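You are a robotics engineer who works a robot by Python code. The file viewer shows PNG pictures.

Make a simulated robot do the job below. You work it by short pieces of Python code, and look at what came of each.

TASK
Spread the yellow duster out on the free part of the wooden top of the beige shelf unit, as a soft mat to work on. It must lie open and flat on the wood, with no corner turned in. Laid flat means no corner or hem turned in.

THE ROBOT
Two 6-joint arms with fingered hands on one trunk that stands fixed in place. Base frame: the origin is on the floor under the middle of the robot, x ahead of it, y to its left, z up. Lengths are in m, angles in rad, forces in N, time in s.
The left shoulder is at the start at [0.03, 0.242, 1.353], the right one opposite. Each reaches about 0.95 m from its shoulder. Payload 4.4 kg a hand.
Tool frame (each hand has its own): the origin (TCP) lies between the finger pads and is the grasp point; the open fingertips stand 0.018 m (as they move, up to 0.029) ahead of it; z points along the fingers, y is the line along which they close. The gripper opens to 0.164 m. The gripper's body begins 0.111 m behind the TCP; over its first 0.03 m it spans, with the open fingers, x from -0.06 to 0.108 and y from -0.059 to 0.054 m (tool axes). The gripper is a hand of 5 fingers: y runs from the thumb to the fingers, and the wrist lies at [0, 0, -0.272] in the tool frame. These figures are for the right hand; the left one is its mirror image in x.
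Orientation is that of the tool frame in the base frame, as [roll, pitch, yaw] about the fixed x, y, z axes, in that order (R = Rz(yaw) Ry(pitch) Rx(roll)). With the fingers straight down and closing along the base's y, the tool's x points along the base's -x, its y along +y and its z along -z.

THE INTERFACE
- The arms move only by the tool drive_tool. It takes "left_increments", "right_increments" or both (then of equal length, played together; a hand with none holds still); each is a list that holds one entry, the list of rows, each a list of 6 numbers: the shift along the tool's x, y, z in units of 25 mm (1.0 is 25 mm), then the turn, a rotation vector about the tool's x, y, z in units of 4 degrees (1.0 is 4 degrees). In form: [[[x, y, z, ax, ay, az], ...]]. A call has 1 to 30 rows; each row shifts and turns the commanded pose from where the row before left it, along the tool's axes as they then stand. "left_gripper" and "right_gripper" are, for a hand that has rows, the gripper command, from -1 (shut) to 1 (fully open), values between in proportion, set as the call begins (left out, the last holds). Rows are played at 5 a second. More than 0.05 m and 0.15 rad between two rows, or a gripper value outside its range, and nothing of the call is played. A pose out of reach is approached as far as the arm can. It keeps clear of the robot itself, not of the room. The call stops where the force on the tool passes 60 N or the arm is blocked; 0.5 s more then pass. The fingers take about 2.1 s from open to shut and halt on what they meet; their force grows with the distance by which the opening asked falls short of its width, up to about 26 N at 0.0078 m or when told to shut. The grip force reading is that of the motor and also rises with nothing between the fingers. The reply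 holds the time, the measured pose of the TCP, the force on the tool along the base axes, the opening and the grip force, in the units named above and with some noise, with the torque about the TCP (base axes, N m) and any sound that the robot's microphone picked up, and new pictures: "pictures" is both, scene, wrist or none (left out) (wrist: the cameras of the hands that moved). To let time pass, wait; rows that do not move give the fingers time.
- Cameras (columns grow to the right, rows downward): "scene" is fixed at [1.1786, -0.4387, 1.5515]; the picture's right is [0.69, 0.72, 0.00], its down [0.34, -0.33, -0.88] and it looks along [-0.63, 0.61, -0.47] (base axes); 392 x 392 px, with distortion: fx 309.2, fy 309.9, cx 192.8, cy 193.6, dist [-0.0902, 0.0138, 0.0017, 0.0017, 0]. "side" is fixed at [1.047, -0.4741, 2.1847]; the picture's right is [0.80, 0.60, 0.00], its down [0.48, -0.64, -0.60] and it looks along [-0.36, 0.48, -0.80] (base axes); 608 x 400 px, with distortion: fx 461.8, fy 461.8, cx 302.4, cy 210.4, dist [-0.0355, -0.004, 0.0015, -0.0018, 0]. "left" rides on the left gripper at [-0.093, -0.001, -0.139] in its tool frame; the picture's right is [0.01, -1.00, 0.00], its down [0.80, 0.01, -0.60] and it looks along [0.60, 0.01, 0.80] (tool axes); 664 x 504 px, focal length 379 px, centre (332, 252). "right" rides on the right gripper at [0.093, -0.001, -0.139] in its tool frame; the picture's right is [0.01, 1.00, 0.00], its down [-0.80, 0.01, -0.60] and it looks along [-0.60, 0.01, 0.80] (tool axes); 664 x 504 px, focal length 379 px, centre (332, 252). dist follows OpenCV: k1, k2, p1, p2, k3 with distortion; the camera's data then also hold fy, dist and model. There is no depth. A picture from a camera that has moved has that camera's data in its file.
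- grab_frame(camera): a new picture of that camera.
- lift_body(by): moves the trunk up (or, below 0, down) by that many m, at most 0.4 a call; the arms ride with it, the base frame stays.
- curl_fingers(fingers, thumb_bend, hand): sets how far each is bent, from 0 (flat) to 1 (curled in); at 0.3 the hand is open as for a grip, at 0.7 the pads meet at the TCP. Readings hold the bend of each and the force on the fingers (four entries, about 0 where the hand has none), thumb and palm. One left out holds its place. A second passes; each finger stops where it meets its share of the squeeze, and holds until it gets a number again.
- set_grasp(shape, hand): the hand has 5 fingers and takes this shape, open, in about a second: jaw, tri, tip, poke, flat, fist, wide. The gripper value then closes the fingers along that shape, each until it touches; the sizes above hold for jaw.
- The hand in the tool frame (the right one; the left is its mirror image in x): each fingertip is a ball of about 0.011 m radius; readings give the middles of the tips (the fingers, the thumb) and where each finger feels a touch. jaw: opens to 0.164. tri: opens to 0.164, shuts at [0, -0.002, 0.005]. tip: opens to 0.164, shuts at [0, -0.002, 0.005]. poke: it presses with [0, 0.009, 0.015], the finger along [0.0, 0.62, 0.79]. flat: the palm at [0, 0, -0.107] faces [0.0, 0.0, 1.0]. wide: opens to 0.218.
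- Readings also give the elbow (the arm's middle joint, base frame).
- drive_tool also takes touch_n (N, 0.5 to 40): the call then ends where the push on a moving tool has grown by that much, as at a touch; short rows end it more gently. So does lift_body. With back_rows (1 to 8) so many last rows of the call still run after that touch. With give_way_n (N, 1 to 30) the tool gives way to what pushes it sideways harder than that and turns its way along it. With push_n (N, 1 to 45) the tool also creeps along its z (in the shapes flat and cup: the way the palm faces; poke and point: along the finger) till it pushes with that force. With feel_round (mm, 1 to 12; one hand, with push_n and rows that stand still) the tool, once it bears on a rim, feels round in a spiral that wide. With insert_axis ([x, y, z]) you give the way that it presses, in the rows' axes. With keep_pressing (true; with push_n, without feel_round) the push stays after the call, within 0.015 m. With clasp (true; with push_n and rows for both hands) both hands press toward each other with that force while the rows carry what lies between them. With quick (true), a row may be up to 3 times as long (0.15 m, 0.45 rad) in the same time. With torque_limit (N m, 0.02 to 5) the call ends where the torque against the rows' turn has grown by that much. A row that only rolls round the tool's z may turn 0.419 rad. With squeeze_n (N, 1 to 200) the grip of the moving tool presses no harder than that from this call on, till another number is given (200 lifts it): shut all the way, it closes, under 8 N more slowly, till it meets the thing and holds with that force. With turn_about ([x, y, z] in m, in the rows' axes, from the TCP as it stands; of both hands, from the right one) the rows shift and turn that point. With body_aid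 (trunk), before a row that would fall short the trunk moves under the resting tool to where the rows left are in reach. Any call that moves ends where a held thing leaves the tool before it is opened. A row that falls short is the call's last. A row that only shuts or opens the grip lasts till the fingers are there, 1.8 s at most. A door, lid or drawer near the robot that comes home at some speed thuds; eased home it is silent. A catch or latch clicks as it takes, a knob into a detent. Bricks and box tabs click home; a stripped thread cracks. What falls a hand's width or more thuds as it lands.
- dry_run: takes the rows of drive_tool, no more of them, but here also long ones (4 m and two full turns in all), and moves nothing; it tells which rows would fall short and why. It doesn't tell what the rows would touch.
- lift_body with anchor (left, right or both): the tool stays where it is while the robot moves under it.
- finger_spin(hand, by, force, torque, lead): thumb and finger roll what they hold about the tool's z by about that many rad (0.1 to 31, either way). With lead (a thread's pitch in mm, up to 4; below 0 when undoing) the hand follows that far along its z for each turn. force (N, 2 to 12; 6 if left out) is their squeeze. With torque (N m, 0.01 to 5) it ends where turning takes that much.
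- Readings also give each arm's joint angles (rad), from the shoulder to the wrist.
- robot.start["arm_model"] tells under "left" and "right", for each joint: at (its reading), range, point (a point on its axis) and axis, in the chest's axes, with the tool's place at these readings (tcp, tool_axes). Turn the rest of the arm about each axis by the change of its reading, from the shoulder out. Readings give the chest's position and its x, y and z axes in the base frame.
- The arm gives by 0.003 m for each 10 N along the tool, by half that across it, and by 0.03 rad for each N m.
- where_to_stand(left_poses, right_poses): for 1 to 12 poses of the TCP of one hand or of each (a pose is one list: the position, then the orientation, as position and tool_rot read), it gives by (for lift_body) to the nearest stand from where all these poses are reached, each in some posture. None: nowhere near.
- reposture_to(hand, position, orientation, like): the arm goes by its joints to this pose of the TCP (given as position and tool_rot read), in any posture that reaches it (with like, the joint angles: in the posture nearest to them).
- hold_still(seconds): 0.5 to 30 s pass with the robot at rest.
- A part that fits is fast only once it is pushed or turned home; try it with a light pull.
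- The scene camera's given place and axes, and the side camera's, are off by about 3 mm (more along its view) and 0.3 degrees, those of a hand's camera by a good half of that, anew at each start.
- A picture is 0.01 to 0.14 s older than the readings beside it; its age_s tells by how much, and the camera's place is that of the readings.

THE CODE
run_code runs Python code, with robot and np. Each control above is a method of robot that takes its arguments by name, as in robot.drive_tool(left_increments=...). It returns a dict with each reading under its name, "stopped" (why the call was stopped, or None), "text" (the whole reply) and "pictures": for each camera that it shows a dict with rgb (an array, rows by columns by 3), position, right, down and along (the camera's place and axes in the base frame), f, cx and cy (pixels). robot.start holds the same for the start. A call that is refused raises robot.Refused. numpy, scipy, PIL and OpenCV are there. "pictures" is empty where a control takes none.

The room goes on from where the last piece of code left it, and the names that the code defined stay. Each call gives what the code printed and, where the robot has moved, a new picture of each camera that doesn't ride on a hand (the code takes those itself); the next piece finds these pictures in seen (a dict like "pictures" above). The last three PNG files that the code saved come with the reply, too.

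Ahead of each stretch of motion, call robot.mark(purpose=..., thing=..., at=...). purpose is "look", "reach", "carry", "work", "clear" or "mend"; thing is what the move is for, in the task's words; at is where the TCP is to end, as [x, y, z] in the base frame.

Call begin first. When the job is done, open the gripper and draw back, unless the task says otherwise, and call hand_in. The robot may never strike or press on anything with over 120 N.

Request:
begin()

```text
The code runs in /workdir/runs/start0.
t: 0.0
left_position: [0.2817, 0.3397, 1.3702]
left_tool_rot: [3.142, -0.001, 3.139]
left_wrist_force: [0.0, -0.4, -0.3]
left_moment: [-0.02, 0.0, 0.01]
left_opening: 0.1639
left_grip_force: 0.0
left_shape: jaw
left_bend: [0.3, 0.3]
left_finger forces: [0.0, 0.1, 0.0, 0.0, 0.0, 0.0]
left_fingertips: [[-0.043, 0.0934, 0.0064], [-0.0139, 0.0935, 0.006], [0.0143, 0.0929, 0.0056], [0.0424, 0.0934, 0.0063], [0.0002, -0.0964, 0.0041]]
left_joint angles: [0.457, 2.466, 0.0, 2.105, -0.579, 1.559, -1.119]
left_elbow: [-0.0298, 0.4636, 1.623]
right_position: [0.6664, -0.1333, 1.3714]
right_tool_rot: [3.141, -0.001, -3.141]
right_wrist_force: [0.8, 0.0, 0.0]
right_moment: [0.01, 0.0, 0.0]
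right_opening: 0.164
right_grip_force: 0.1
right_shape: jaw
right_bend: [0.3, 0.3]
right_finger forces: [0.1, 0.1, 0.1, 0.0, 0.0, 0.0]
right_fingertips: [[0.0428, 0.0939, 0.007], [0.0144, 0.0933, 0.0075], [-0.0138, 0.0936, 0.0068], [-0.0427, 0.0929, 0.0072], [-0.0002, -0.096, 0.0044]]
right_joint angles: [1.977, 0.281, 0.0, 0.063, 0.34, -2.005, -1.403]
right_elbow: [0.3553, -0.1785, 1.5378]
trunk travel left (down, up): [-0.603, 0.139]
chest position: [0.0086, 0.0038, 1.3508]
chest axes: [[1.0, -0.0002, -0.0097], [0.0002, 1.0, -0.0022], [0.0097, 0.0022, 1.0]]
at 0 s; pictures: scene, side
```

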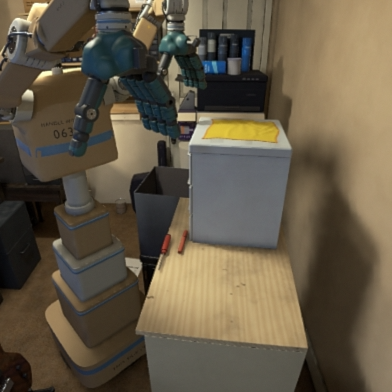

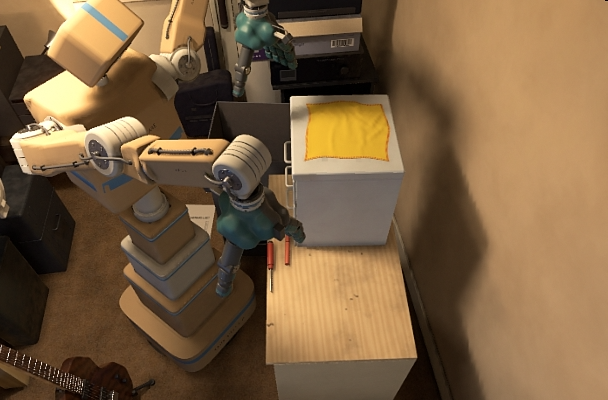

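```python
import numpy as np, cv2
from PIL import Image
print(robot.start.keys())
print(robot.start['arm_model'])
P={}
for c in ['scene','side','left','right']:
    r=robot.grab_frame(camera=c)
    p=r['pictures'][c]
    P[c]=p
    print(c,{k:v for k,v in p.items() if k!='rgb'})
Image.fromarray(P['scene']['rgb']).resize((1176,1176),Image.LANCZOS).save('scene.png')
Image.fromarray(P['side']['rgb']).resize((1520,1000),Image.LANCZOS).save('side.png')
Image.fromarray(np.hstack([P['left']['rgb'],P['right']['rgb']])).save('hands.png')
```

```text
dict_keys(['stopped', 'text', 't', 'left_position', 'left_tool_rot', 'left_wrist_force', 'left_moment', 'left_opening', 'left_grip_force', 'left_shape', 'left_bend', 'left_finger forces', 'left_fingertips', 'left_joint angles', 'left_elbow', 'right_position', 'right_tool_rot', 'right_wrist_force', 'right_moment', 'right_opening', 'right_grip_force', 'right_shape', 'right_bend', 'right_finger forces', 'right_fingertips', 'right_joint angles', 'right_elbow', 'trunk travel left (down, up)', 'chest position', 'chest axes', 'pictures', 'arm_model'])
{'left': {'at': [0.45728, 2.46685, 0.0, 2.10487, -0.58032, 1.55771, -1.11806], 'range': [[-1.15192, 2.96706], [-0.40143, 2.56563], [0.0, 0.0], [0.03491, 2.51327], [-2.86234, 2.86234], [-2.00713, 2.00713], [-3.00197, 3.00197]], 'point': [[0.0126, 0.1675, 0.0015], [0.022, 0.2388, 0.0038], [-0.0048, 0.3067, 0.0808], [-0.0395, 0.4611, 0.2736], [0.0617, 0.4302, 0.2993], [0.2611, 0.3327, 0.2987], [0.2619, 0.333, 0.2438]], 'axis': [[0.0016, -0.9547, -0.2976], [0.8949, -0.1314, 0.4265], [0.0, 0.0, 0.0], [0.3684, 0.7569, -0.5398], [-0.8985, 0.439, 0.0024], [0.439, 0.8984, 0.0101], [-0.014, -0.0044, 0.9999]], 'slides': [False, False, False, False, False, False, False], 'tcp': [0.2649, 0.3339, 0.0268], 'tool_axes':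 [[-0.9999, 0.0018, -0.014], [0.0018, 1.0, 0.0044], [0.014, 0.0044, -0.9999]]}, 'right': {'at': [1.97746, 0.2817, 0.0, 0.06336, 0.34069, -2.00469, -1.40255], 'range': [[-1.15192, 2.96706], [-0.40143, 2.56563], [0.0, 0.0], [0.03491, 2.51327], [-2.86234, 2.86234], [-2.00713, 2.00713], [-3.00197, 3.00197]], 'point': [[0.0126, -0.1734, 0.0007], [0.032, -0.2366, 0.0291], [0.1292, -0.2225, 0.0691], [0.3436, -0.1811, 0.1896], [0.4506, -0.1734, 0.2085], [0.6479, -0.14, 0.3045], [0.6486, -0.1399, 0.2495]], 'axis': [[-0.0016, -0.956, 0.2934], [0.4003, -0.2695, -0.8759], [0.0, 0.0, 0.0], [0.0153, -0.9537, 0.3004], [0.8891, 0.1504, 0.4324], [0.1673, -0.9859, -0.0009], [0.0129, 0.0031, -0.9999]], 'slides': [False, False, False, False, False, False, False], 'tcp': [0.6514, -0.1392, 0.0326], 'tool_axes': [[-0.9999, 0.0002, -0.0129], [0.0002, 1.0, 0.0031], [0.0129, 0.0031, -0.9999]]}}
scene {'position': array([ 1.1786, -0.4387,  1.5515]), 'right': array([0.6936, 0.7204, 0.    ]), 'down': array([ 0.3413, -0.3286, -0.8807]), 'along': array([-0.6344,  0.6108, -0.4738]), 'f': 309.2, 'cx': 192.8, 'cy': 193.6, 'fy': 309.9, 'dist': array([-0.0902,  0.0138,  0.0017,  0.0017,  0.    ]), 'model': 'radial', 'age_s': 0.106}
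side {'position': array([ 1.047 , -0.4741,  2.1847]), 'right': array([0.7966, 0.6046, 0.    ]), 'down': array([ 0.4821, -0.6352, -0.6034]), 'along': array([-0.3648,  0.4806, -0.7975]), 'f': 461.8, 'cx': 302.4, 'cy': 210.4, 'fy': 461.8, 'dist': array([-0.0355, -0.004 ,  0.0015, -0.0018,  0.    ]), 'model': 'radial', 'age_s': 0.116}
left {'position': array([0.3728, 0.3395, 1.5094]), 'right': array([-1.560e-02, -9.999e-01,  1.000e-04]), 'down': array([-0.7993,  0.0126,  0.6009]), 'along': array([-0.6008,  0.0093, -0.7994]), 'f': 378.7, 'cx': 332.0, 'cy': 252.0, 'age_s': 0.109}
right {'position': array([ 0.5755, -0.1339,  1.5115]), 'right': array([-0.0126,  0.9999, -0.0028]), 'down': array([0.8021, 0.0118, 0.5971]), 'along': array([ 0.597 ,  0.0052, -0.8022]), 'f': 378.7, 'cx': 332.0, 'cy': 252.0, 'age_s': 0.102}
at 0 s; pictures: scene.png, side.png, hands.png
```

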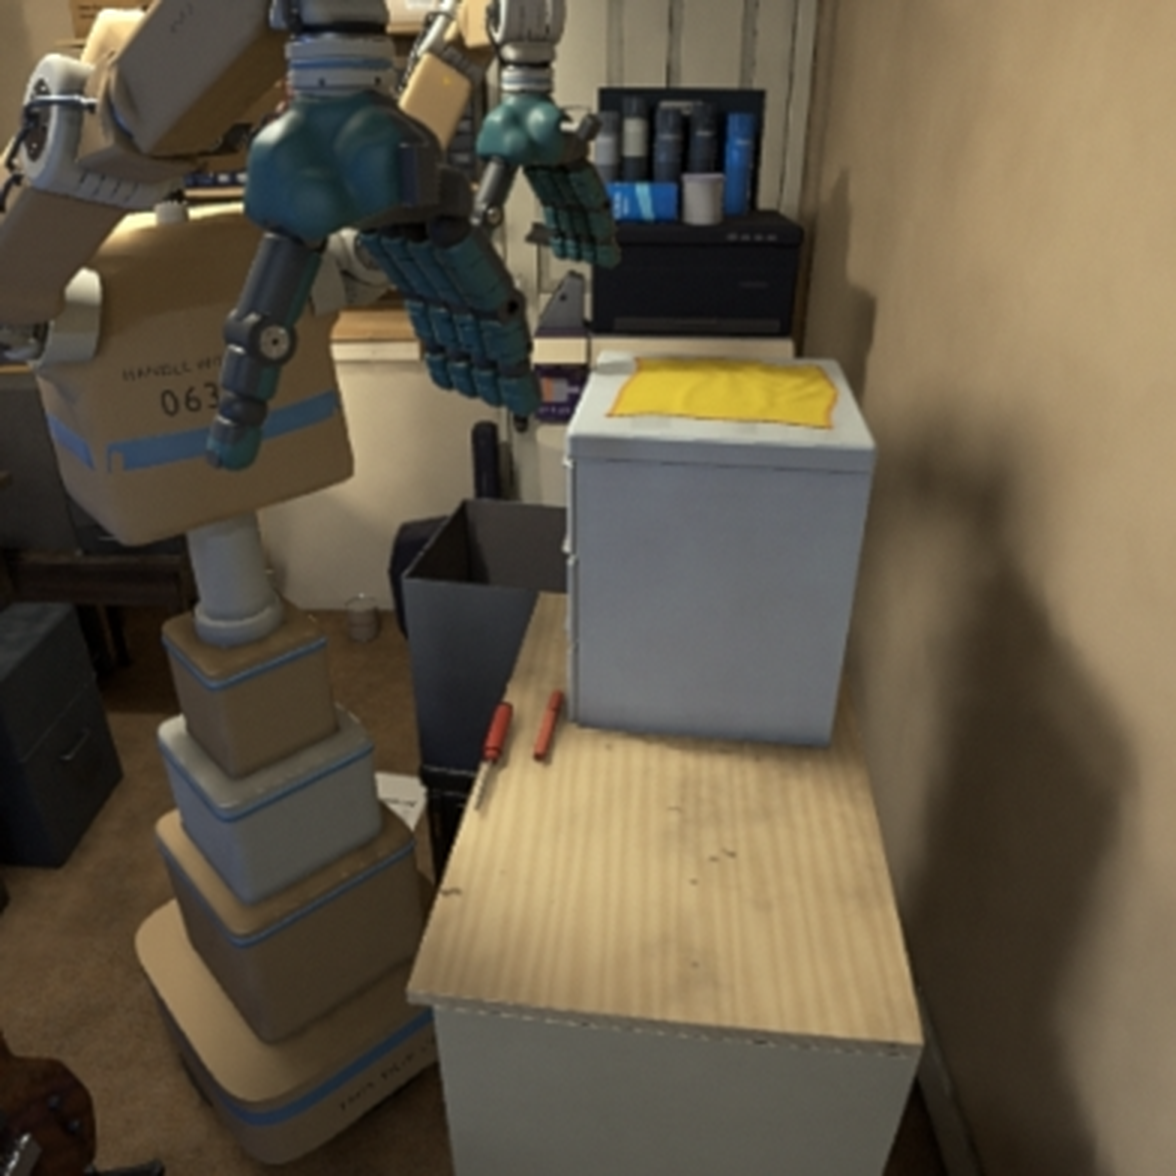

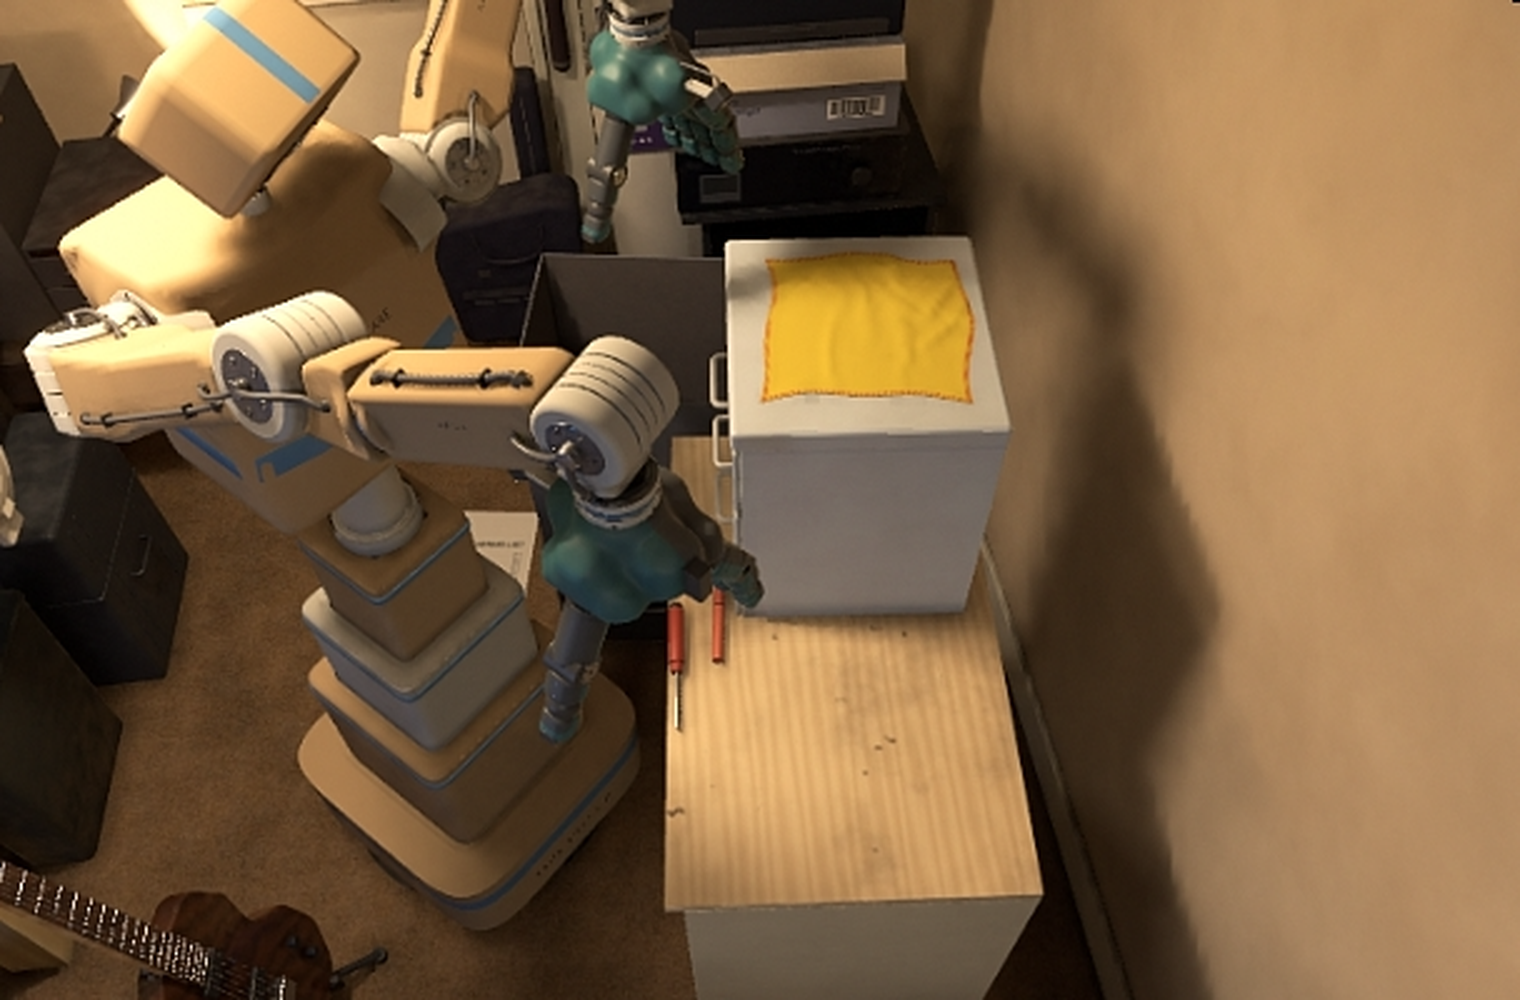

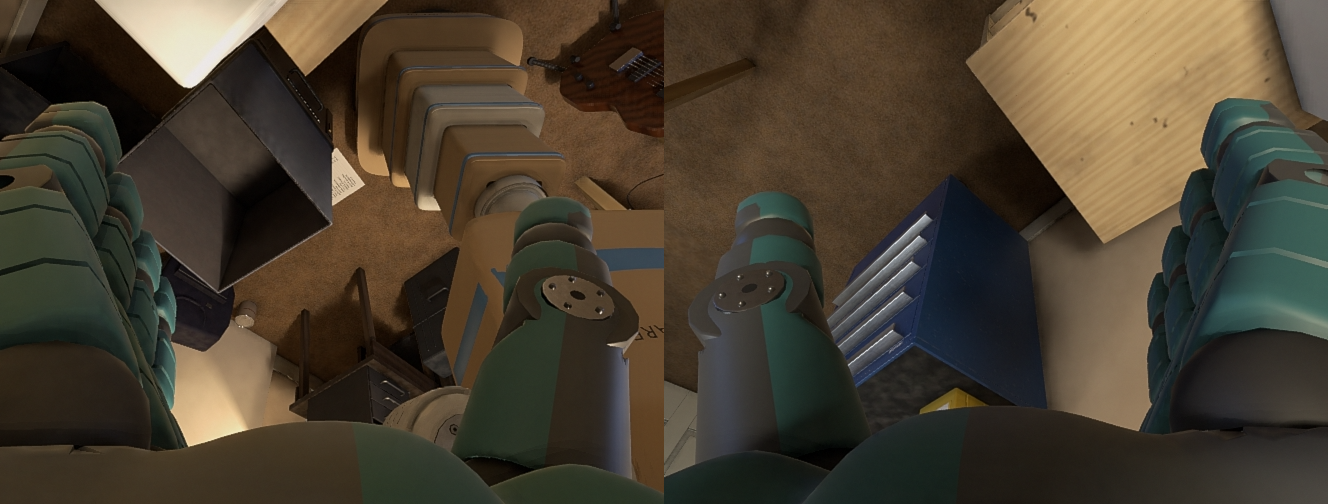

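```python
def K_(p): return np.array([[p['f'],0,p['cx']],[0,p.get('fy',p['f']),p['cy']],[0,0,1.]])
def D_(p): return np.array(p.get('dist',np.zeros(5)),float)
def Rm(p): return np.array([p['right'],p['down'],p['along']],float)
def ray(p,uv):
    x=cv2.undistortPoints(np.array([[uv]],float),K_(p),D_(p))[0,0]
    d=Rm(p).T@np.array([x[0],x[1],1]); return np.array(p['position'],float),d/np.linalg.norm(d)
def proj(p,X):
    X=np.atleast_2d(np.array(X,float)); Xc=(X-p['position'])@Rm(p).T
    return cv2.projectPoints(Xc,np.zeros(3),np.zeros(3),K_(p),D_(p))[0][:,0]
def tri(*obs):
    A=np.zeros((3,3));b=np.zeros(3)
    for p,uv in obs:
        o,d=ray(p,uv);M=np.eye(3)-np.outer(d,d);A+=M;b+=M@o
    X=np.linalg.solve(A,b)
    return X,[np.round(proj(p,X)[0]-uv,1) for p,uv in obs]
def onz(p,uv,z):
    o,d=ray(p,uv);return o+d*(z-o[2])/d[2]
def crop(p,x0,y0,x1,y1,s,name=None):
    im=Image.fromarray(p['rgb'][y0:y1,x0:x1]).resize(((x1-x0)*s,(y1-y0)*s),Image.BICUBIC)
    if name: im.save(name)
    return im
sc=lambda u,v:((u+.5)/3-.5,(v+.5)/3-.5)
sd=lambda u,v:((u+.5)/2.5-.5,(v+.5)/2.5-.5)
pts={'shelfNL':((409,995),(665,908)),'shelfNR':((921,1045),(1042,893)),
'cabTopNL':((568,432),(732,436)),'cabTopNR':((875,448),(1010,431)),'cabTopFL':((598,354),(726,241)),'cabTopFR':((836,360),(970,238)),
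'cabBotNL':((579,724),(745,614)),'cabBotNR':((830,745),(965,611)),
'dNL':((608,415),(762,402)),'dNR':((833,428),(973,403)),'dFL':((636,359),(766,260)),'dFR':((820,367),(954,261)),
'sdtip':((477,808),(679,730)),'pen':((539,759),(718,662)),'shelfFL':((540,593),(672,437)),'spot':((729,853),(890,740))}
G={}
for k,(a,b) in pts.items():
    X,e=tri((P['scene'],sc(*a)),(P['side'],sd(*b)));G[k]=X;print(k,X.round(3),e)
crop(P['side'],280,85,420,185,9,'a.png');crop(P['scene'],180,105,300,165,10,'b.png')
```

```text
shelfNL [ 0.687 -0.176  0.849] [array([-0.1,  0.1]), array([ 0.1, -0. ])]
shelfNR [1.03  0.105 0.848] [array([-0.1,  0. ]), array([0., 0.])]
cabTopNL [0.518 0.18  1.238] [array([-0.3,  0.1]), array([ 0.3, -0.1])]
cabTopNR [0.757 0.373 1.236] [array([-0.5,  0.1]), array([0.6, 0. ])]
cabTopFL [0.303 0.44  1.233] [array([ 0.2, -0. ]), array([-0.3,  0.1])]
cabTopFR [0.552 0.629 1.239] [array([-0.1,  0. ]), array([0.1, 0. ])]
cabBotNL [0.52  0.195 0.863] [array([-0.1,  0. ]), array([0.1, 0. ])]
cabBotNR [0.756 0.381 0.862] [array([-0.2,  0. ]), array([0.2, 0. ])]
dNL [0.516 0.238 1.242] [array([-0.6,  0.1]), array([ 0.7, -0.2])]
dNR [0.704 0.379 1.242] [array([-0.3,  0. ]), array([0.3, 0. ])]
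dFL [0.372 0.437 1.239] [array([-0.4,  0.1]), array([ 0.5, -0.1])]
dFR [0.561 0.576 1.241] [array([-0.3,  0. ]), array([ 0.4, -0. ])]
sdtip [0.565 0.001 0.878] [array([-0.2,  0.1]), array([ 0.1, -0.1])]
pen [0.538 0.113 0.866] [array([-0.1,  0. ]), array([ 0.1, -0. ])]
shelfFL [0.233 0.386 0.857] [array([-0.3,  0.1]), array([ 0.3, -0.1])]
spot [0.78  0.158 0.858] [array([-0.2,  0. ]), array([ 0.1, -0. ])]
at 0 s; pictures: a.png, b.png
```

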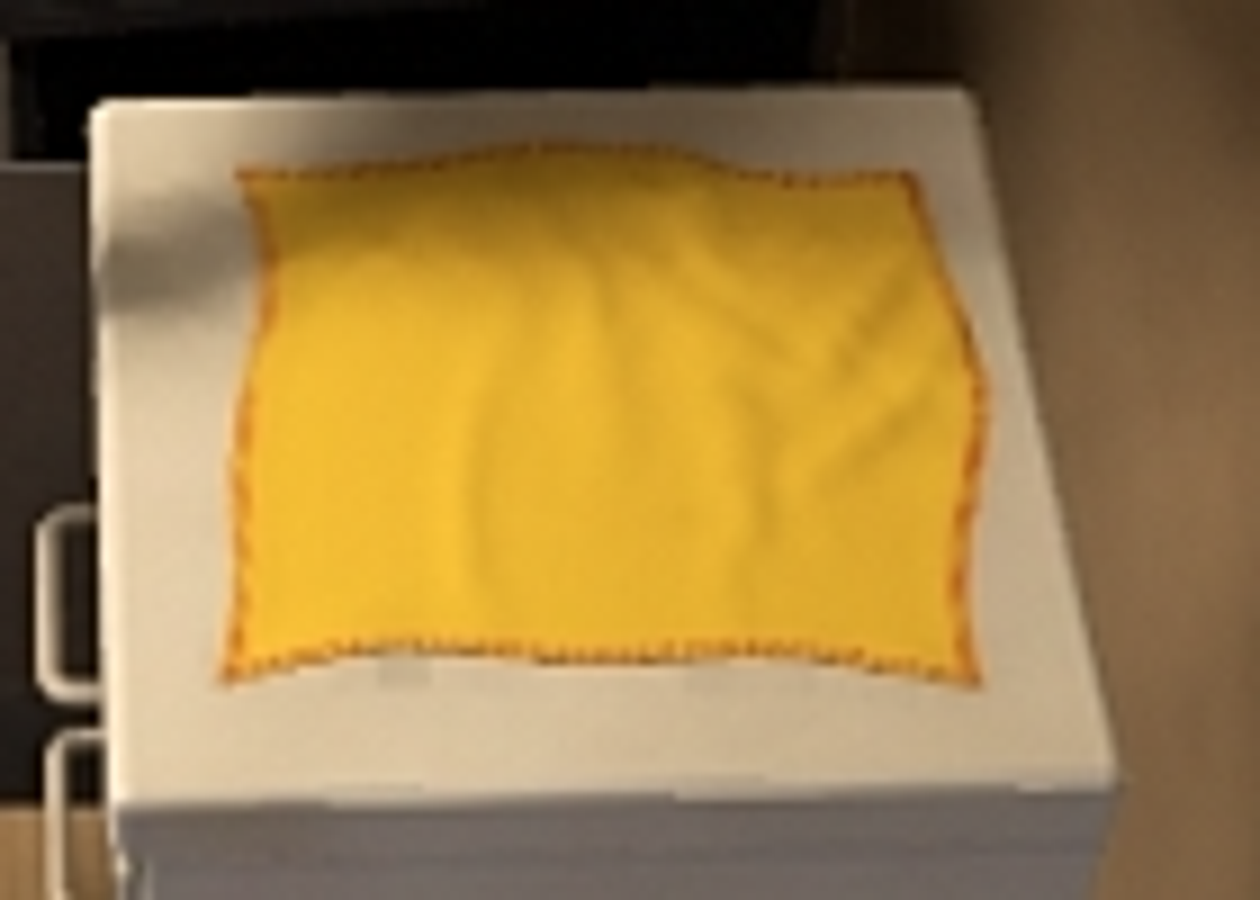

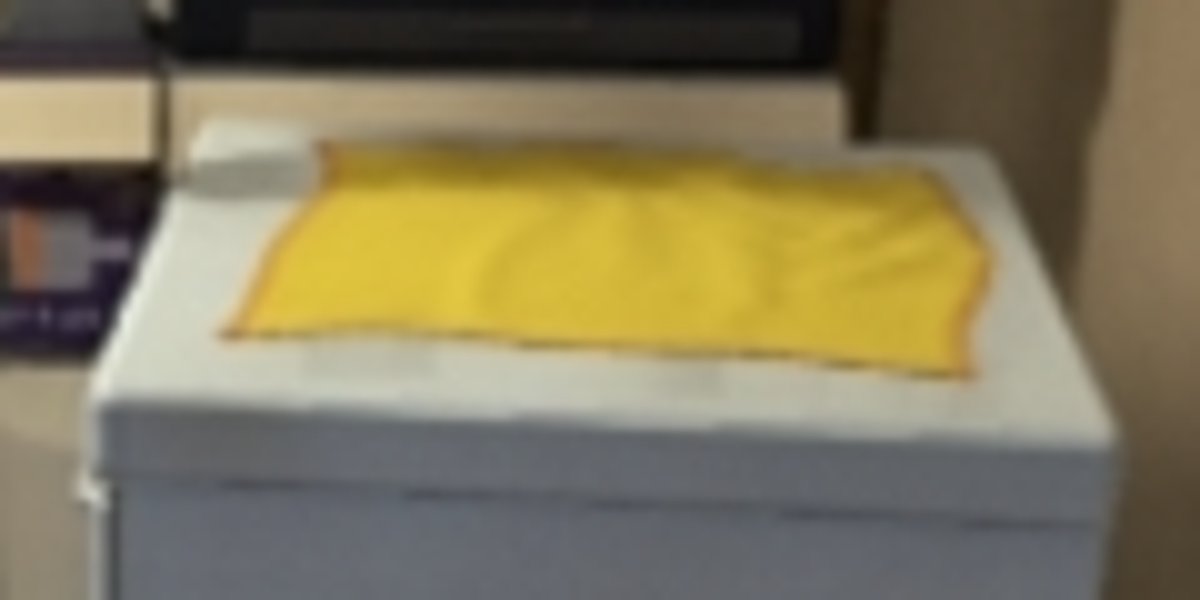

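```python
from scipy.spatial.transform import Rotation as Ro
from scipy.optimize import least_squares
ang=np.radians(39.0)
U=np.array([np.cos(ang),np.sin(ang),0]);V=np.array([-np.sin(ang),np.cos(ang),0]);Z=np.array([0,0,1.])
F=np.array([U,V,Z]).T
toF=lambda X:np.array(X)@F
toB=lambda X:np.array(X)@F.T
for k in G: print(k,toF(G[k]).round(3))
def topview(p,z,u0,u1,v0,v1,s=2000):
    us=np.arange(u0,u1,1/s);vs=np.arange(v1,v0,-1/s)
    UU,VV=np.meshgrid(us,vs);X=toB(np.stack([UU.ravel(),VV.ravel(),np.full(UU.size,z)],1))
    Xc=(X-p['position'])@Rm(p).T;x=Xc[:,0]/Xc[:,2];y=Xc[:,1]/Xc[:,2];r2=x*x+y*y;k1,k2,p1,p2,k3=D_(p)
    c=1+k1*r2+k2*r2**2;xd=x*c+2*p1*x*y+p2*(r2+2*x*x);yd=y*c+p1*(r2+2*y*y)+2*p2*x*y
    mx=(p['f']*xd+p['cx']).reshape(UU.shape).astype('f4');my=(p.get('fy',p['f'])*yd+p['cy']).reshape(UU.shape).astype('f4')
    im=cv2.remap(p['rgb'],mx,my,cv2.INTER_CUBIC).copy()
    for u in np.arange(np.ceil(u0*20)/20,u1,.05):
        c_=int((u-u0)*s);cv2.line(im,(c_,0),(c_,12),(0,255,255),1);cv2.putText(im,'%.2f'%u,(c_-18,26),0,.45,(0,255,255),1)
        for v in np.arange(np.ceil(v0*20)/20,v1,.05): cv2.circle(im,(c_,int((v1-v)*s)),1,(0,0,255),-1)
    for v in np.arange(np.ceil(v0*20)/20,v1,.05):
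        r_=int((v1-v)*s);cv2.line(im,(0,r_),(12,r_),(0,255,255),1);cv2.putText(im,'%.2f'%v,(14,r_+5),0,.45,(0,255,255),1)
    return im
Image.fromarray(np.hstack([topview(P[c],1.241,.47,.87,-.22,.18) for c in ['side','scene']])).save('a.png')
Image.fromarray(np.hstack([topview(P[c],0.857,.38,.92,-.62,-.1,1500) for c in ['side','scene']])).save('b.png')
for k,(a,b) in {'binFL':((466,499),(543,254))}.items():
    X,e=tri((P['scene'],sc(*a)),(P['side'],sd(*b)));print(k,X.round(3),toF(X).round(3),e)
print('bin NL',toF(onz(P['scene'],sc(405,578),X[2])))
print('wall foot',toF(onz(P['side'],sd(1100,1000),0)),toF(onz(P['side'],sd(1020,690),0)))
AM=robot.start['arm_model']
def fk(h,q):
    m=AM[h];R=np.eye(3);t=np.zeros(3);pts=[];axs=[]
    for i in range(7):
        p=np.array(m['point'][i]);a=np.array(m['axis'][i])
        pts.append(R@p+t);axs.append(R@a)
        if i==2: continue
        Ri=Ro.from_rotvec(a/np.linalg.norm(a)*(q[i]-m['at'][i])).as_matrix()
        t=t+R@(p-Ri@p);R=R@Ri
    return R@np.array(m['tcp'])+t,R@np.array(m['tool_axes']).T,np.array(pts),np.array(axs)
C0=np.array(robot.start['chest position']);CA=np.array(robot.start['chest axes']).T
for h in ['left','right']:
    p,R,pts,_=fk(h,robot.start[h+'_joint angles']);print(h,C0+CA@p,Ro.from_matrix(CA@R).as_euler('xyz'),(C0+pts@CA.T).round(3))
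```

```text
shelfNL [ 0.423 -0.569  0.849]
shelfNR [ 0.866 -0.567  0.848]
cabTopNL [ 0.516 -0.186  1.238]
cabTopNR [ 0.823 -0.186  1.236]
cabTopFL [0.512 0.151 1.233]
cabTopFR [0.825 0.141 1.239]
cabBotNL [ 0.526 -0.176  0.863]
cabBotNR [ 0.827 -0.18   0.862]
dNL [ 0.551 -0.14   1.242]
dNR [ 0.786 -0.149  1.242]
dFL [0.564 0.106 1.239]
dFR [0.798 0.095 1.241]
sdtip [ 0.44  -0.355  0.878]
pen [ 0.489 -0.251  0.866]
shelfFL [0.424 0.153 0.857]
spot [ 0.705 -0.368  0.858]
binFL [-0.309  0.652  0.768] [0.17  0.701 0.768] [array([-0.5,  0.1]), array([ 0.6, -0.2])]
bin NL [0.14623601 0.33802078 0.76811636]
wall foot [ 1.16022555 -0.47620695  0.        ] [1.11932194 0.16746837 0.        ]
left [0.27334847 0.33747817 1.37409156] [3.14073676e+00 2.08758024e-03 3.13831999e+00] [[ 0.021  0.171  1.352]
 [ 0.031  0.243  1.354]
 [ 0.005  0.311  1.431]
 [-0.028  0.466  1.624]
 [ 0.073  0.435  1.648]
 [ 0.273  0.337  1.646]
 [ 0.273  0.337  1.591]]
right [ 0.66013855 -0.13538135  1.3768569 ] [-3.14154032e+00  2.02773675e-03 -3.14146365e+00] [[ 0.021 -0.17   1.352]
 [ 0.041 -0.233  1.38 ]
 [ 0.138 -0.219  1.419]
 [ 0.354 -0.177  1.537]
 [ 0.461 -0.169  1.555]
 [ 0.66  -0.135  1.649]
 [ 0.66  -0.135  1.594]]
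at 0 s; pictures: a.png, b.png
```

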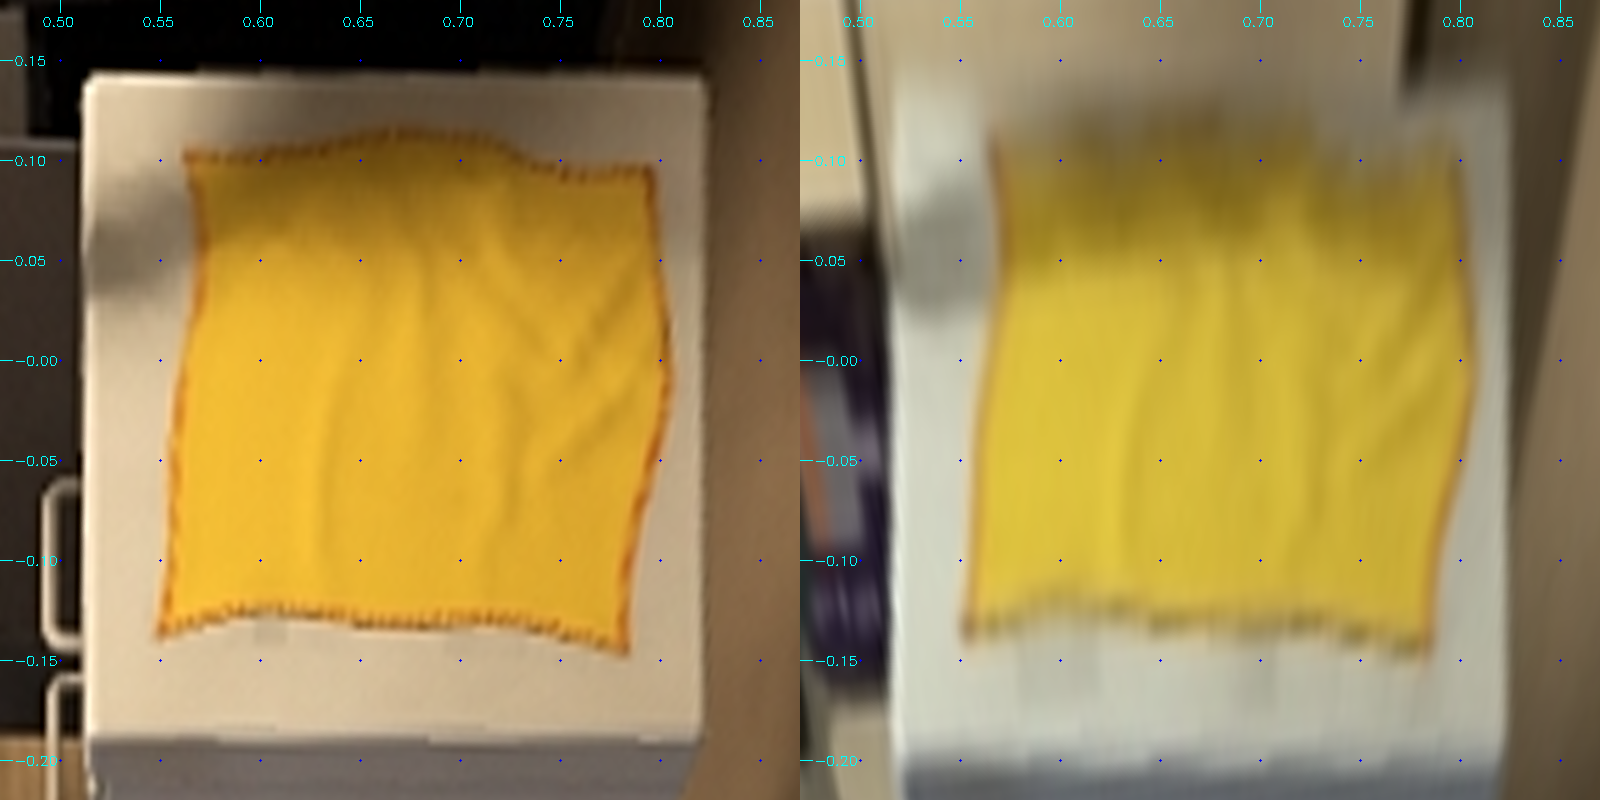

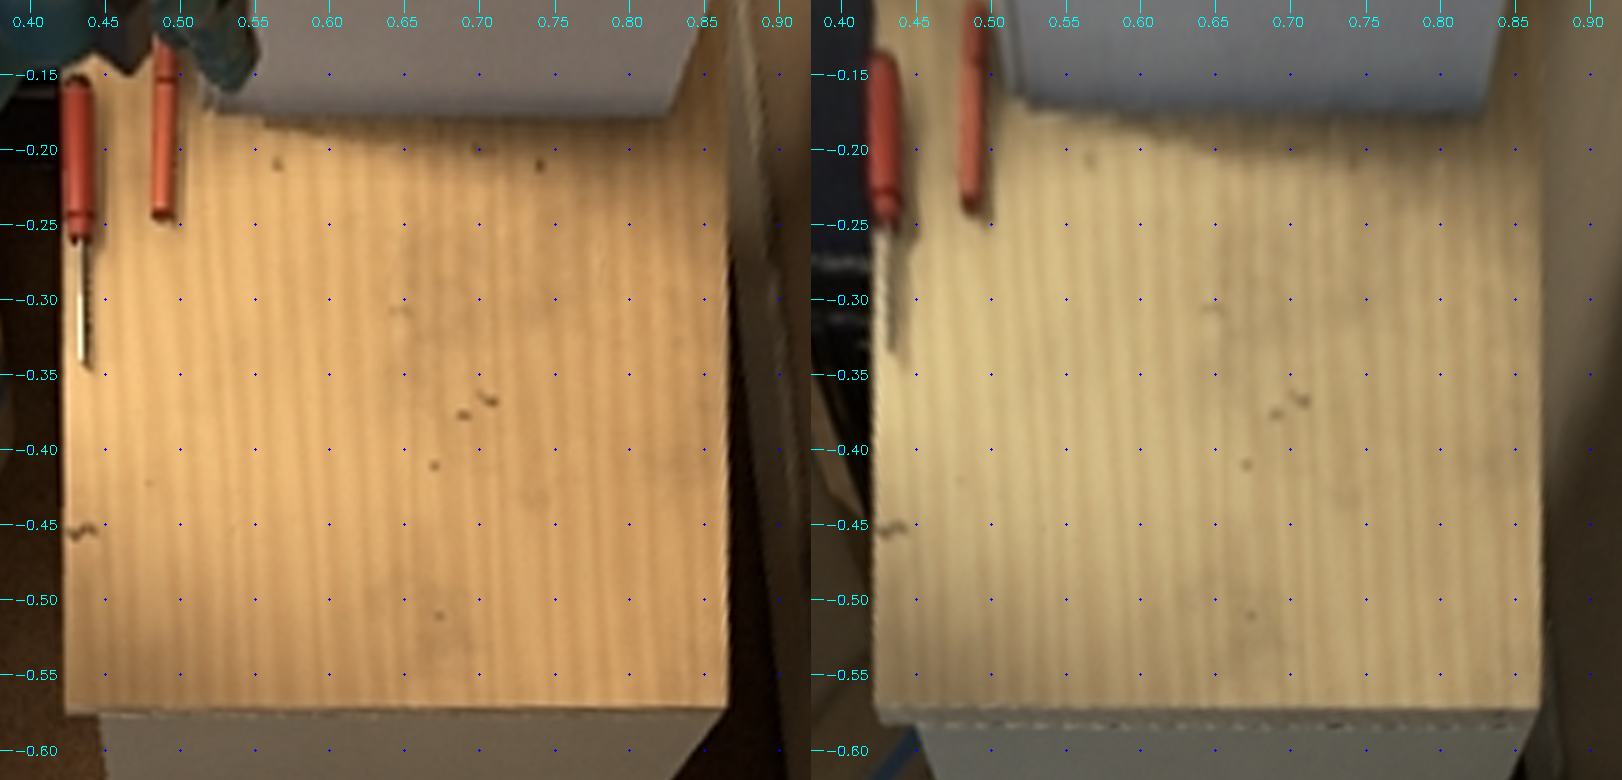

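```python
def Rtool(tilt,head,ysign,bank=0):
    # head: heading of the fingers from +u (deg, ccw); tilt from straight down; ysign +1: thumb on the right
    h=np.radians(head);t=np.radians(tilt)
    f=np.cos(h)*U+np.sin(h)*V;l=-np.sin(h)*U+np.cos(h)*V
    z=np.sin(t)*f-np.cos(t)*Z;y=ysign*l;R=np.array([np.cross(y,z),y,z]).T
    return Ro.from_rotvec(np.radians(bank)*f).as_matrix()@R
idx=[0,1,3,4,5,6]
def ik(h,p,R,dz,q0):
    m=AM[h];rg=np.array(m['range'])[idx];C=C0+np.array([0.007,0.002,dz-0.004])
    def res(x):
        q=np.zeros(7);q[idx]=x;pp,RR,_,_=fk(h,q)
        return np.r_[C+CA@pp-p,0.2*Ro.from_matrix((CA@RR)@R.T).as_rotvec()]
    s=least_squares(res,np.clip(np.array(q0)[idx],rg[:,0]+1e-3,rg[:,1]-1e-3),bounds=(rg[:,0],rg[:,1]),max_nfev=60)
    q=np.zeros(7);q[idx]=s.x;return q,np.linalg.norm(s.fun)
def armpts(h,q,dz):
    pp,RR,pts,axs=fk(h,q);C=C0+np.array([0.007,0.002,dz-0.004]);return toF(C+pts@CA.T),toF(C+CA@pp)
def dbox(X,lo=np.array([.49,-.187,.85]),hi=np.array([.826,.148,1.241])):
    return np.linalg.norm(np.maximum(0,np.maximum(lo-X,X-hi)),axis=-1)
def clear(h,q,dz):
    pts,tcp=armpts(h,q,dz);s=np.linspace(0,1,15)[:,None]
    palm=tcp+(pts[5]-tcp)*0.45
    return [round(dbox(a+(b-a)*s).min(),3) for a,b in [(pts[1],pts[3]),(pts[3],pts[5]),(pts[5],palm)]]
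rng=np.random.default_rng(0)
def allik(h,p,R,dz,n=14):
    rg=np.array(AM[h]['range']);out=[]
    for i in range(n):
        q,e=ik(h,p,R,dz,rng.uniform(rg[:,0],rg[:,1]))
        if e<2e-3 and not any(np.abs(q-o).max()<.05 for o in out): out.append(q)
    return out
import time;t0=time.time()
for name,h,pF,R,dz in [
 ('Lpinch','left',(.575,.065,1.255),Rtool(35,0,1),0),
 ('Rpinch nat','right',(.565,-.1,1.255),Rtool(35,0,-1),0),
 ('Rpinch un','right',(.565,-.1,1.255),Rtool(35,0,1),0),
 ('Lhang','left',(.72,-.32,1.12),Rtool(50,-20,1),0),
 ('Rhang','right',(.72,-.49,1.12),Rtool(60,-15,-1),-.1),
 ('Lend','left',(.52,-.32,.87),Rtool(40,-10,1),-.15),
 ('Rend','right',(.52,-.49,.87),Rtool(40,0,-1),-.15)]:
    print(name)
    for q in allik(h,toB(pF),R,dz): print('  ',q.round(2),'elbow',armpts(h,q,dz)[0][3].round(2),'wrist',armpts(h,q,dz)[0][5].round(2),clear(h,q,dz))
print(time.time()-t0)
```

```text
Lpinch
   [ 0.14  2.44  0.    2.44 -1.53  1.02  0.13] elbow [0.32 0.34 1.62] wrist [0.42 0.07 1.48] [np.float64(0.328), np.float64(0.247), np.float64(0.114)]
   [ 0.14  2.45  0.    2.44  1.6  -1.01 -3.  ] elbow [0.32 0.34 1.62] wrist [0.42 0.06 1.48] [np.float64(0.328), np.float64(0.247), np.float64(0.114)]
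Rpinch nat
Rpinch un
Lhang
   [ 0.78 -0.    0.    1.52 -0.35 -1.49  2.03] elbow [ 0.36 -0.03  1.11] wrist [ 0.52 -0.25  1.29] [np.float64(0.125), np.float64(0.011), np.float64(0.077)]
   [ 0.78 -0.    0.    1.52  2.79  1.49 -1.11] elbow [ 0.36 -0.03  1.11] wrist [ 0.52 -0.25  1.29] [np.float64(0.125), np.float64(0.011), np.float64(0.078)]
Rhang
   [ 1.22 -0.06  0.    0.89  0.18 -0.97  1.57] elbow [ 0.2  -0.34  1.14] wrist [ 0.49 -0.43  1.26] [np.float64(0.332), np.float64(0.232), np.float64(0.242)]
Lend
Rend
   [ 0.7   0.05  0.    1.43  0.41 -1.45  1.17] elbow [ 0.08 -0.35  0.94] wrist [ 0.35 -0.49  1.08] [np.float64(0.444), np.float64(0.336), np.float64(0.307)]
   [ 0.7   0.05  0.    1.43 -2.73  1.45 -1.97] elbow [ 0.08 -0.35  0.94] wrist [ 0.35 -0.49  1.08] [np.float64(0.444), np.float64(0.336), np.float64(0.307)]
12.82132863998413
at 0 s; pictures: none, as the robot has not moved
```

```python
from scipy.spatial import cKDTree
def rotm(a,th):
    a=np.array(a)/np.linalg.norm(a);return Ro.from_rotvec(np.outer(th,a))
TR={}
for h in ['left','right']:
    m=AM[h];rg=np.array(m['range'])
    g=np.meshgrid(*[np.arange(rg[i,0]+.02,rg[i,1]-.02,.025) for i in (0,1,3)],indexing='ij');Q=np.stack([x.ravel() for x in g],1)
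    W=np.tile(m['point'][5],(len(Q),1));E=np.tile(m['point'][3],(len(Q),1))
    for j,i in [(2,3),(1,1),(0,0)]:
        r=rotm(m['axis'][i],Q[:,j]-m['at'][i]);p=np.array(m['point'][i]);W=r.apply(W-p)+p;E=r.apply(E-p)+p
    off=C0+np.array([0.007,0.002,-0.004])
    TR[h]=(Q,off+W@CA.T,off+E@CA.T,cKDTree(off+W@CA.T))
def quick(h,pF,R,dz):
    w=toB(pF)-0.272*R[:,2]-dz*Z;Q,W,E,T=TR[h];ii=T.query_ball_point(w,0.011)
    out=[]
    for i in sorted(ii,key=lambda i:np.linalg.norm(W[i]-w)):
        if not any(np.abs(Q[i]-Q[j]).max()<.4 for j in out): out.append(i)
    return [(Q[i],toF(E[i]+dz*Z),toF(W[i]+dz*Z)) for i in out]
import matplotlib
```

```text
Traceback (most recent call last):
  File "code5", line 20, in <module>
    import matplotlib
ModuleNotFoundError: No module named 'matplotlib'
at 0 s; pictures: none, as the robot has not moved
```

```python
def scan(h,pF,dzs,heads=range(-60,61,15),tilts=range(0,91,15)):
    print(h,pF,'cols head',list(heads))
    s=np.linspace(0,1,20)[:,None]
    for dz in dzs:
        print(' dz',dz)
        for t in tilts:
            row=''
            for hd in heads:
                o=[x for x in quick(h,pF,Rtool(t,hd,1),dz) if x[0][1]<1.2]
                if not o: row+='    . '
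                else:
                    q,e,w=o[0];row+=' %5.2f'%min(dbox(e+(w-e)*s).min(),dbox(w+(np.array(pF)-w)*s*.55).min())
            print('  t%2d'%t,row)
scan('right',(.565,-.1,1.255),[.1,0,-.2])
scan('left',(.575,.065,1.255),[.1,0,-.2])
scan('left',(.72,-.32,1.12),[.13,0,-.15])
scan('right',(.72,-.49,1.12),[.13,0,-.15])
scan('left',(.52,-.32,.87),[0,-.15,-.3])
scan('right',(.52,-.49,.87),[0,-.15,-.3])
```

```text
.     .     .     .     .     .   0.10
  t60     .     .     .     .     .     .     .     .   0.08
  t75     .     .     .     .     .     .     .     .   0.05
  t90     .     .     .     .     .     .     .     .   0.02
 dz 0
  t 0     .     .     .     .     .     .     .     .     . 
  t15     .     .     .     .     .     .     .   0.13  0.13
  t30     .     .     .     .     .     .     .     .   0.12
  t45     .     .     .     .     .     .     .     .   0.10
  t60     .     .     .     .     .     .     .     .   0.08
  t75     .     .     .     .     .     .     .     .   0.05
  t90     .     .     .     .     .     .     .     .   0.02
 dz -0.2
  t 0     .     .     .     .     .     .     .     .     . 
  t15     .     .     .     .     .     .     .     .     . 
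  t30     .   0.12  0.12  0.12  0.12  0.12  0.12  0.12  0.12
  t45     .     .     .     .   0.10  0.10  0.10  0.10  0.10
  t60     .     .     .     .     .     .   0.08  0.07  0.08
  t75     .     .     .     .     .     .   0.05  0.05  0.05
  t90     .     .     .     .     .     .     .   0.02  0.02
left (0.575, 0.065, 1.255) cols head [-60, -45, -30, -15, 0, 15, 30, 45, 60]
 dz 0.1
  t 0   0.14  0.14  0.14  0.14  0.14  0.14  0.14  0.14  0.14
  t15     .     .     .     .     .   0.13  0.13  0.11  0.09
  t30     .     .     .     .   0.12  0.09  0.04  0.03  0.03
  t45     .     .     .     .     .     .   0.10  0.10  0.08
  t60     .     .     .     .     .     .   0.07  0.07  0.07
  t75     .     .     .     .     .     .     .   0.04  0.05
  t90     .     .     .     .     .     .     .   0.02  0.01
 dz 0
  t 0     .     .     .     .     .     .     .     .     . 
  t15     .     .     .     .     .   0.13  0.10  0.07  0.05
  t30     .     .     .     .     .   0.09  0.01  0.00  0.00
  t45     .     .     .     .     .     .   0.03  0.04  0.03
  t60     .     .     .     .     .     .   0.07  0.08  0.07
  t75     .     .     .     .     .     .   0.05  0.05  0.05
  t90     .     .     .     .     .     .     .   0.01  0.01
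 dz -0.2
  t 0   0.02  0.02  0.02  0.02  0.02  0.02  0.02  0.02  0.02
  t15     .     .     .   0.05  0.02  0.00  0.00  0.00  0.00
  t30     .     .     .     .   0.04  0.00  0.00  0.00  0.00
  t45     .     .     .     .   0.04  0.00  0.00  0.00  0.00
  t60     .     .     .     .   0.02  0.00  0.00  0.01  0.01
  t75     .     .     .     .     .     .   0.05  0.04  0.05
  t90     .     .     .     .     .     .   0.02  0.01  0.01
left (0.72, -0.32, 1.12) cols head [-60, -45, -30, -15, 0, 15, 30, 45, 60]
 dz 0.13
  t 0     .     .     .     .     .     .     .     .     . 
  t15   0.10  0.11  0.11  0.12  0.13  0.14    .     .     . 
  t30   0.05  0.05  0.05  0.06  0.08  0.11    .     .     . 
  t45   0.01  0.02  0.03  0.05  0.06  0.09    .     .     . 
  t60   0.00  0.00  0.01  0.05  0.08  0.10    .     .     . 
  t75   0.00  0.00  0.00  0.06  0.10  0.11    .     .     . 
  t90   0.00  0.00  0.00  0.06  0.10    .     .     .     . 
 dz 0
  t 0     .     .     .     .     .     .     .     .     . 
  t15   0.03  0.03  0.04  0.05  0.07  0.10    .     .     . 
  t30   0.00  0.00  0.00  0.01  0.03  0.05  0.12    .     . 
  t45   0.00  0.00  0.00  0.01  0.03  0.06  0.10    .     . 
  t60   0.00  0.00  0.00  0.04  0.07  0.09  0.11    .     . 
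  t75   0.00  0.00  0.00  0.06  0.11  0.12    .     .     . 
  t90   0.00  0.00  0.00  0.07  0.10  0.12    .     .     . 
 dz -0.15
  t 0     .     .     .     .     .     .     .     .     . 
  t15   0.00  0.01  0.01  0.02  0.06    .     .     .     . 
  t30   0.00  0.00  0.00  0.00  0.00  0.02    .     .     . 
  t45   0.00  0.00  0.00  0.00  0.03  0.05  0.08    .     . 
  t60   0.00  0.00  0.00  0.03  0.07  0.08  0.09    .     . 
  t75   0.00  0.00  0.00  0.06  0.09  0.11  0.11    .     . 
  t90   0.00  0.00  0.00  0.07  0.11  0.12  0.12    .     . 
right (0.72, -0.49, 1.12) cols head [-60, -45, -30, -15, 0, 15, 30, 45, 60]
 dz 0.13
  t 0     .     .     .     .     .     .     .     .     . 
  t15     .     .     .     .     .     .     .     .     . 
  t30     .     .     .     .     .     .     .     .     . 
  t45     .     .     .     .     .     .     .     .     . 
  t60     .     .   0.17  0.23    .     .     .     .     . 
  t75     .     .   0.16  0.23    .     .     .     .     . 
  t90     .     .     .     .     .     .     .     .     . 
 dz 0
  t 0     .     .     .     .     .     .     .     .     . 
  t15     .     .     .     .     .     .     .     .     . 
  t30     .     .     .     .     .     .     .     .     . 
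  t45     .     .   0.21  0.23    .     .     .     .     . 
  t60     .   0.13  0.18  0.23  0.29    .     .     .     . 
  t75     .   0.11  0.17  0.23  0.29  0.33    .     .     . 
  t90     .   0.10  0.16  0.23  0.30    .     .     .     . 
 dz -0.15
  t 0     .     .     .     .     .     .     .     .     . 
  t15     .     .     .     .     .     .     .     .     . 
  t30     .     .     .     .     .     .     .     .     . 
  t45     .     .     .   0.23    .     .     .     .     . 
  t60     .   0.13  0.17  0.23  0.28    .     .     .     . 
  t75     .   0.12  0.16  0.23  0.29  0.33    .     .     . 
  t90     .   0.11  0.17  0.24  0.30  0.33    .     .     . 
left (0.52, -0.32, 0.87) cols head [-60, -45, -30, -15, 0, 15, 30, 45, 60]
 dz 0
  t 0   0.05  0.05  0.05  0.05  0.05  0.05  0.05  0.05  0.05
  t15   0.05  0.07  0.08  0.10  0.11  0.11  0.11  0.10  0.10
  t30   0.04  0.07  0.10    .     .   0.15  0.17  0.15    . 
  t45   0.04  0.07    .     .     .     .   0.18    .     . 
  t60   0.04    .     .     .     .     .     .     .     . 
  t75   0.04  0.07    .     .     .     .     .     .     . 
  t90   0.04  0.07    .     .     .     .     .     .     . 
 dz -0.15
  t 0   0.05  0.05  0.05  0.05  0.05  0.05  0.05  0.05  0.05
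  t15   0.04  0.06  0.08  0.10  0.10  0.11  0.10  0.11  0.09
  t30   0.04  0.08  0.10    .     .     .   0.16  0.16  0.13
  t45   0.04    .     .     .     .     .     .   0.18    . 
  t60   0.04    .     .     .     .     .     .     .     . 
  t75   0.04    .     .     .     .     .     .     .     . 
  t90   0.04    .     .     .     .     .     .     .     . 
 dz -0.3
  t 0   0.04  0.04  0.04  0.04  0.04  0.04  0.04  0.04  0.04
  t15   0.04  0.06  0.07  0.08  0.09  0.09  0.10  0.09  0.08
  t30   0.04  0.07  0.10  0.12  0.14  0.15  0.16  0.14  0.12
  t45   0.04  0.07    .     .     .     .   0.18  0.17  0.17
  t60   0.04    .     .     .     .     .     .   0.21    . 
  t75   0.04    .     .     .     .     .     .   0.22    . 
  t90   0.04    .     .     .     .     .     .     .     . 
right (0.52, -0.49, 0.87) cols head [-60, -45, -30, -15, 0, 15, 30, 45, 60]
 dz 0
  t 0     .     .     .     .     .     .     .     .     . 
  t15   0.23  0.24  0.26  0.27  0.30  0.31  0.31    .     . 
  t30   0.19  0.21  0.24  0.28  0.30  0.32  0.33    .     . 
  t45   0.15  0.20  0.25  0.28  0.31  0.33  0.35    .     . 
  t60   0.13  0.20  0.25  0.28  0.31  0.34  0.36    .     . 
  t75   0.13  0.19  0.25  0.29  0.32  0.34    .     .     . 
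  t90     .   0.19  0.25  0.29  0.31    .     .     .     . 
 dz -0.15
  t 0   0.27  0.27  0.27  0.27  0.27  0.27  0.27  0.27  0.27
  t15   0.24  0.24  0.27  0.28  0.29  0.30  0.31  0.32  0.32
  t30   0.18  0.22  0.25  0.29  0.31  0.32  0.33  0.34    . 
  t45   0.15  0.20  0.25  0.28  0.31  0.33  0.35  0.37    . 
  t60     .     .   0.25  0.29  0.31  0.34  0.36  0.38    . 
  t75     .     .   0.25  0.28  0.32  0.34  0.37    .     . 
  t90     .     .   0.25  0.29  0.32  0.34  0.37    .     . 
 dz -0.3
  t 0     .     .     .     .     .     .     .     .     . 
  t15   0.24  0.25  0.27  0.28  0.29  0.31  0.32  0.33  0.32
  t30   0.19  0.21  0.25  0.28  0.30  0.32  0.33  0.35  0.35
  t45   0.15  0.20  0.24  0.29  0.31  0.33  0.35  0.37    . 
  t60     .   0.20  0.25  0.28  0.31  0.34  0.36  0.38    . 
  t75     .     .   0.25  0.29  0.32  0.34  0.37  0.39    . 
  t90     .     .   0.25  0.29  0.32  0.34  0.37  0.39    .
at 0 s; pictures: none, as the robot has not moved
```

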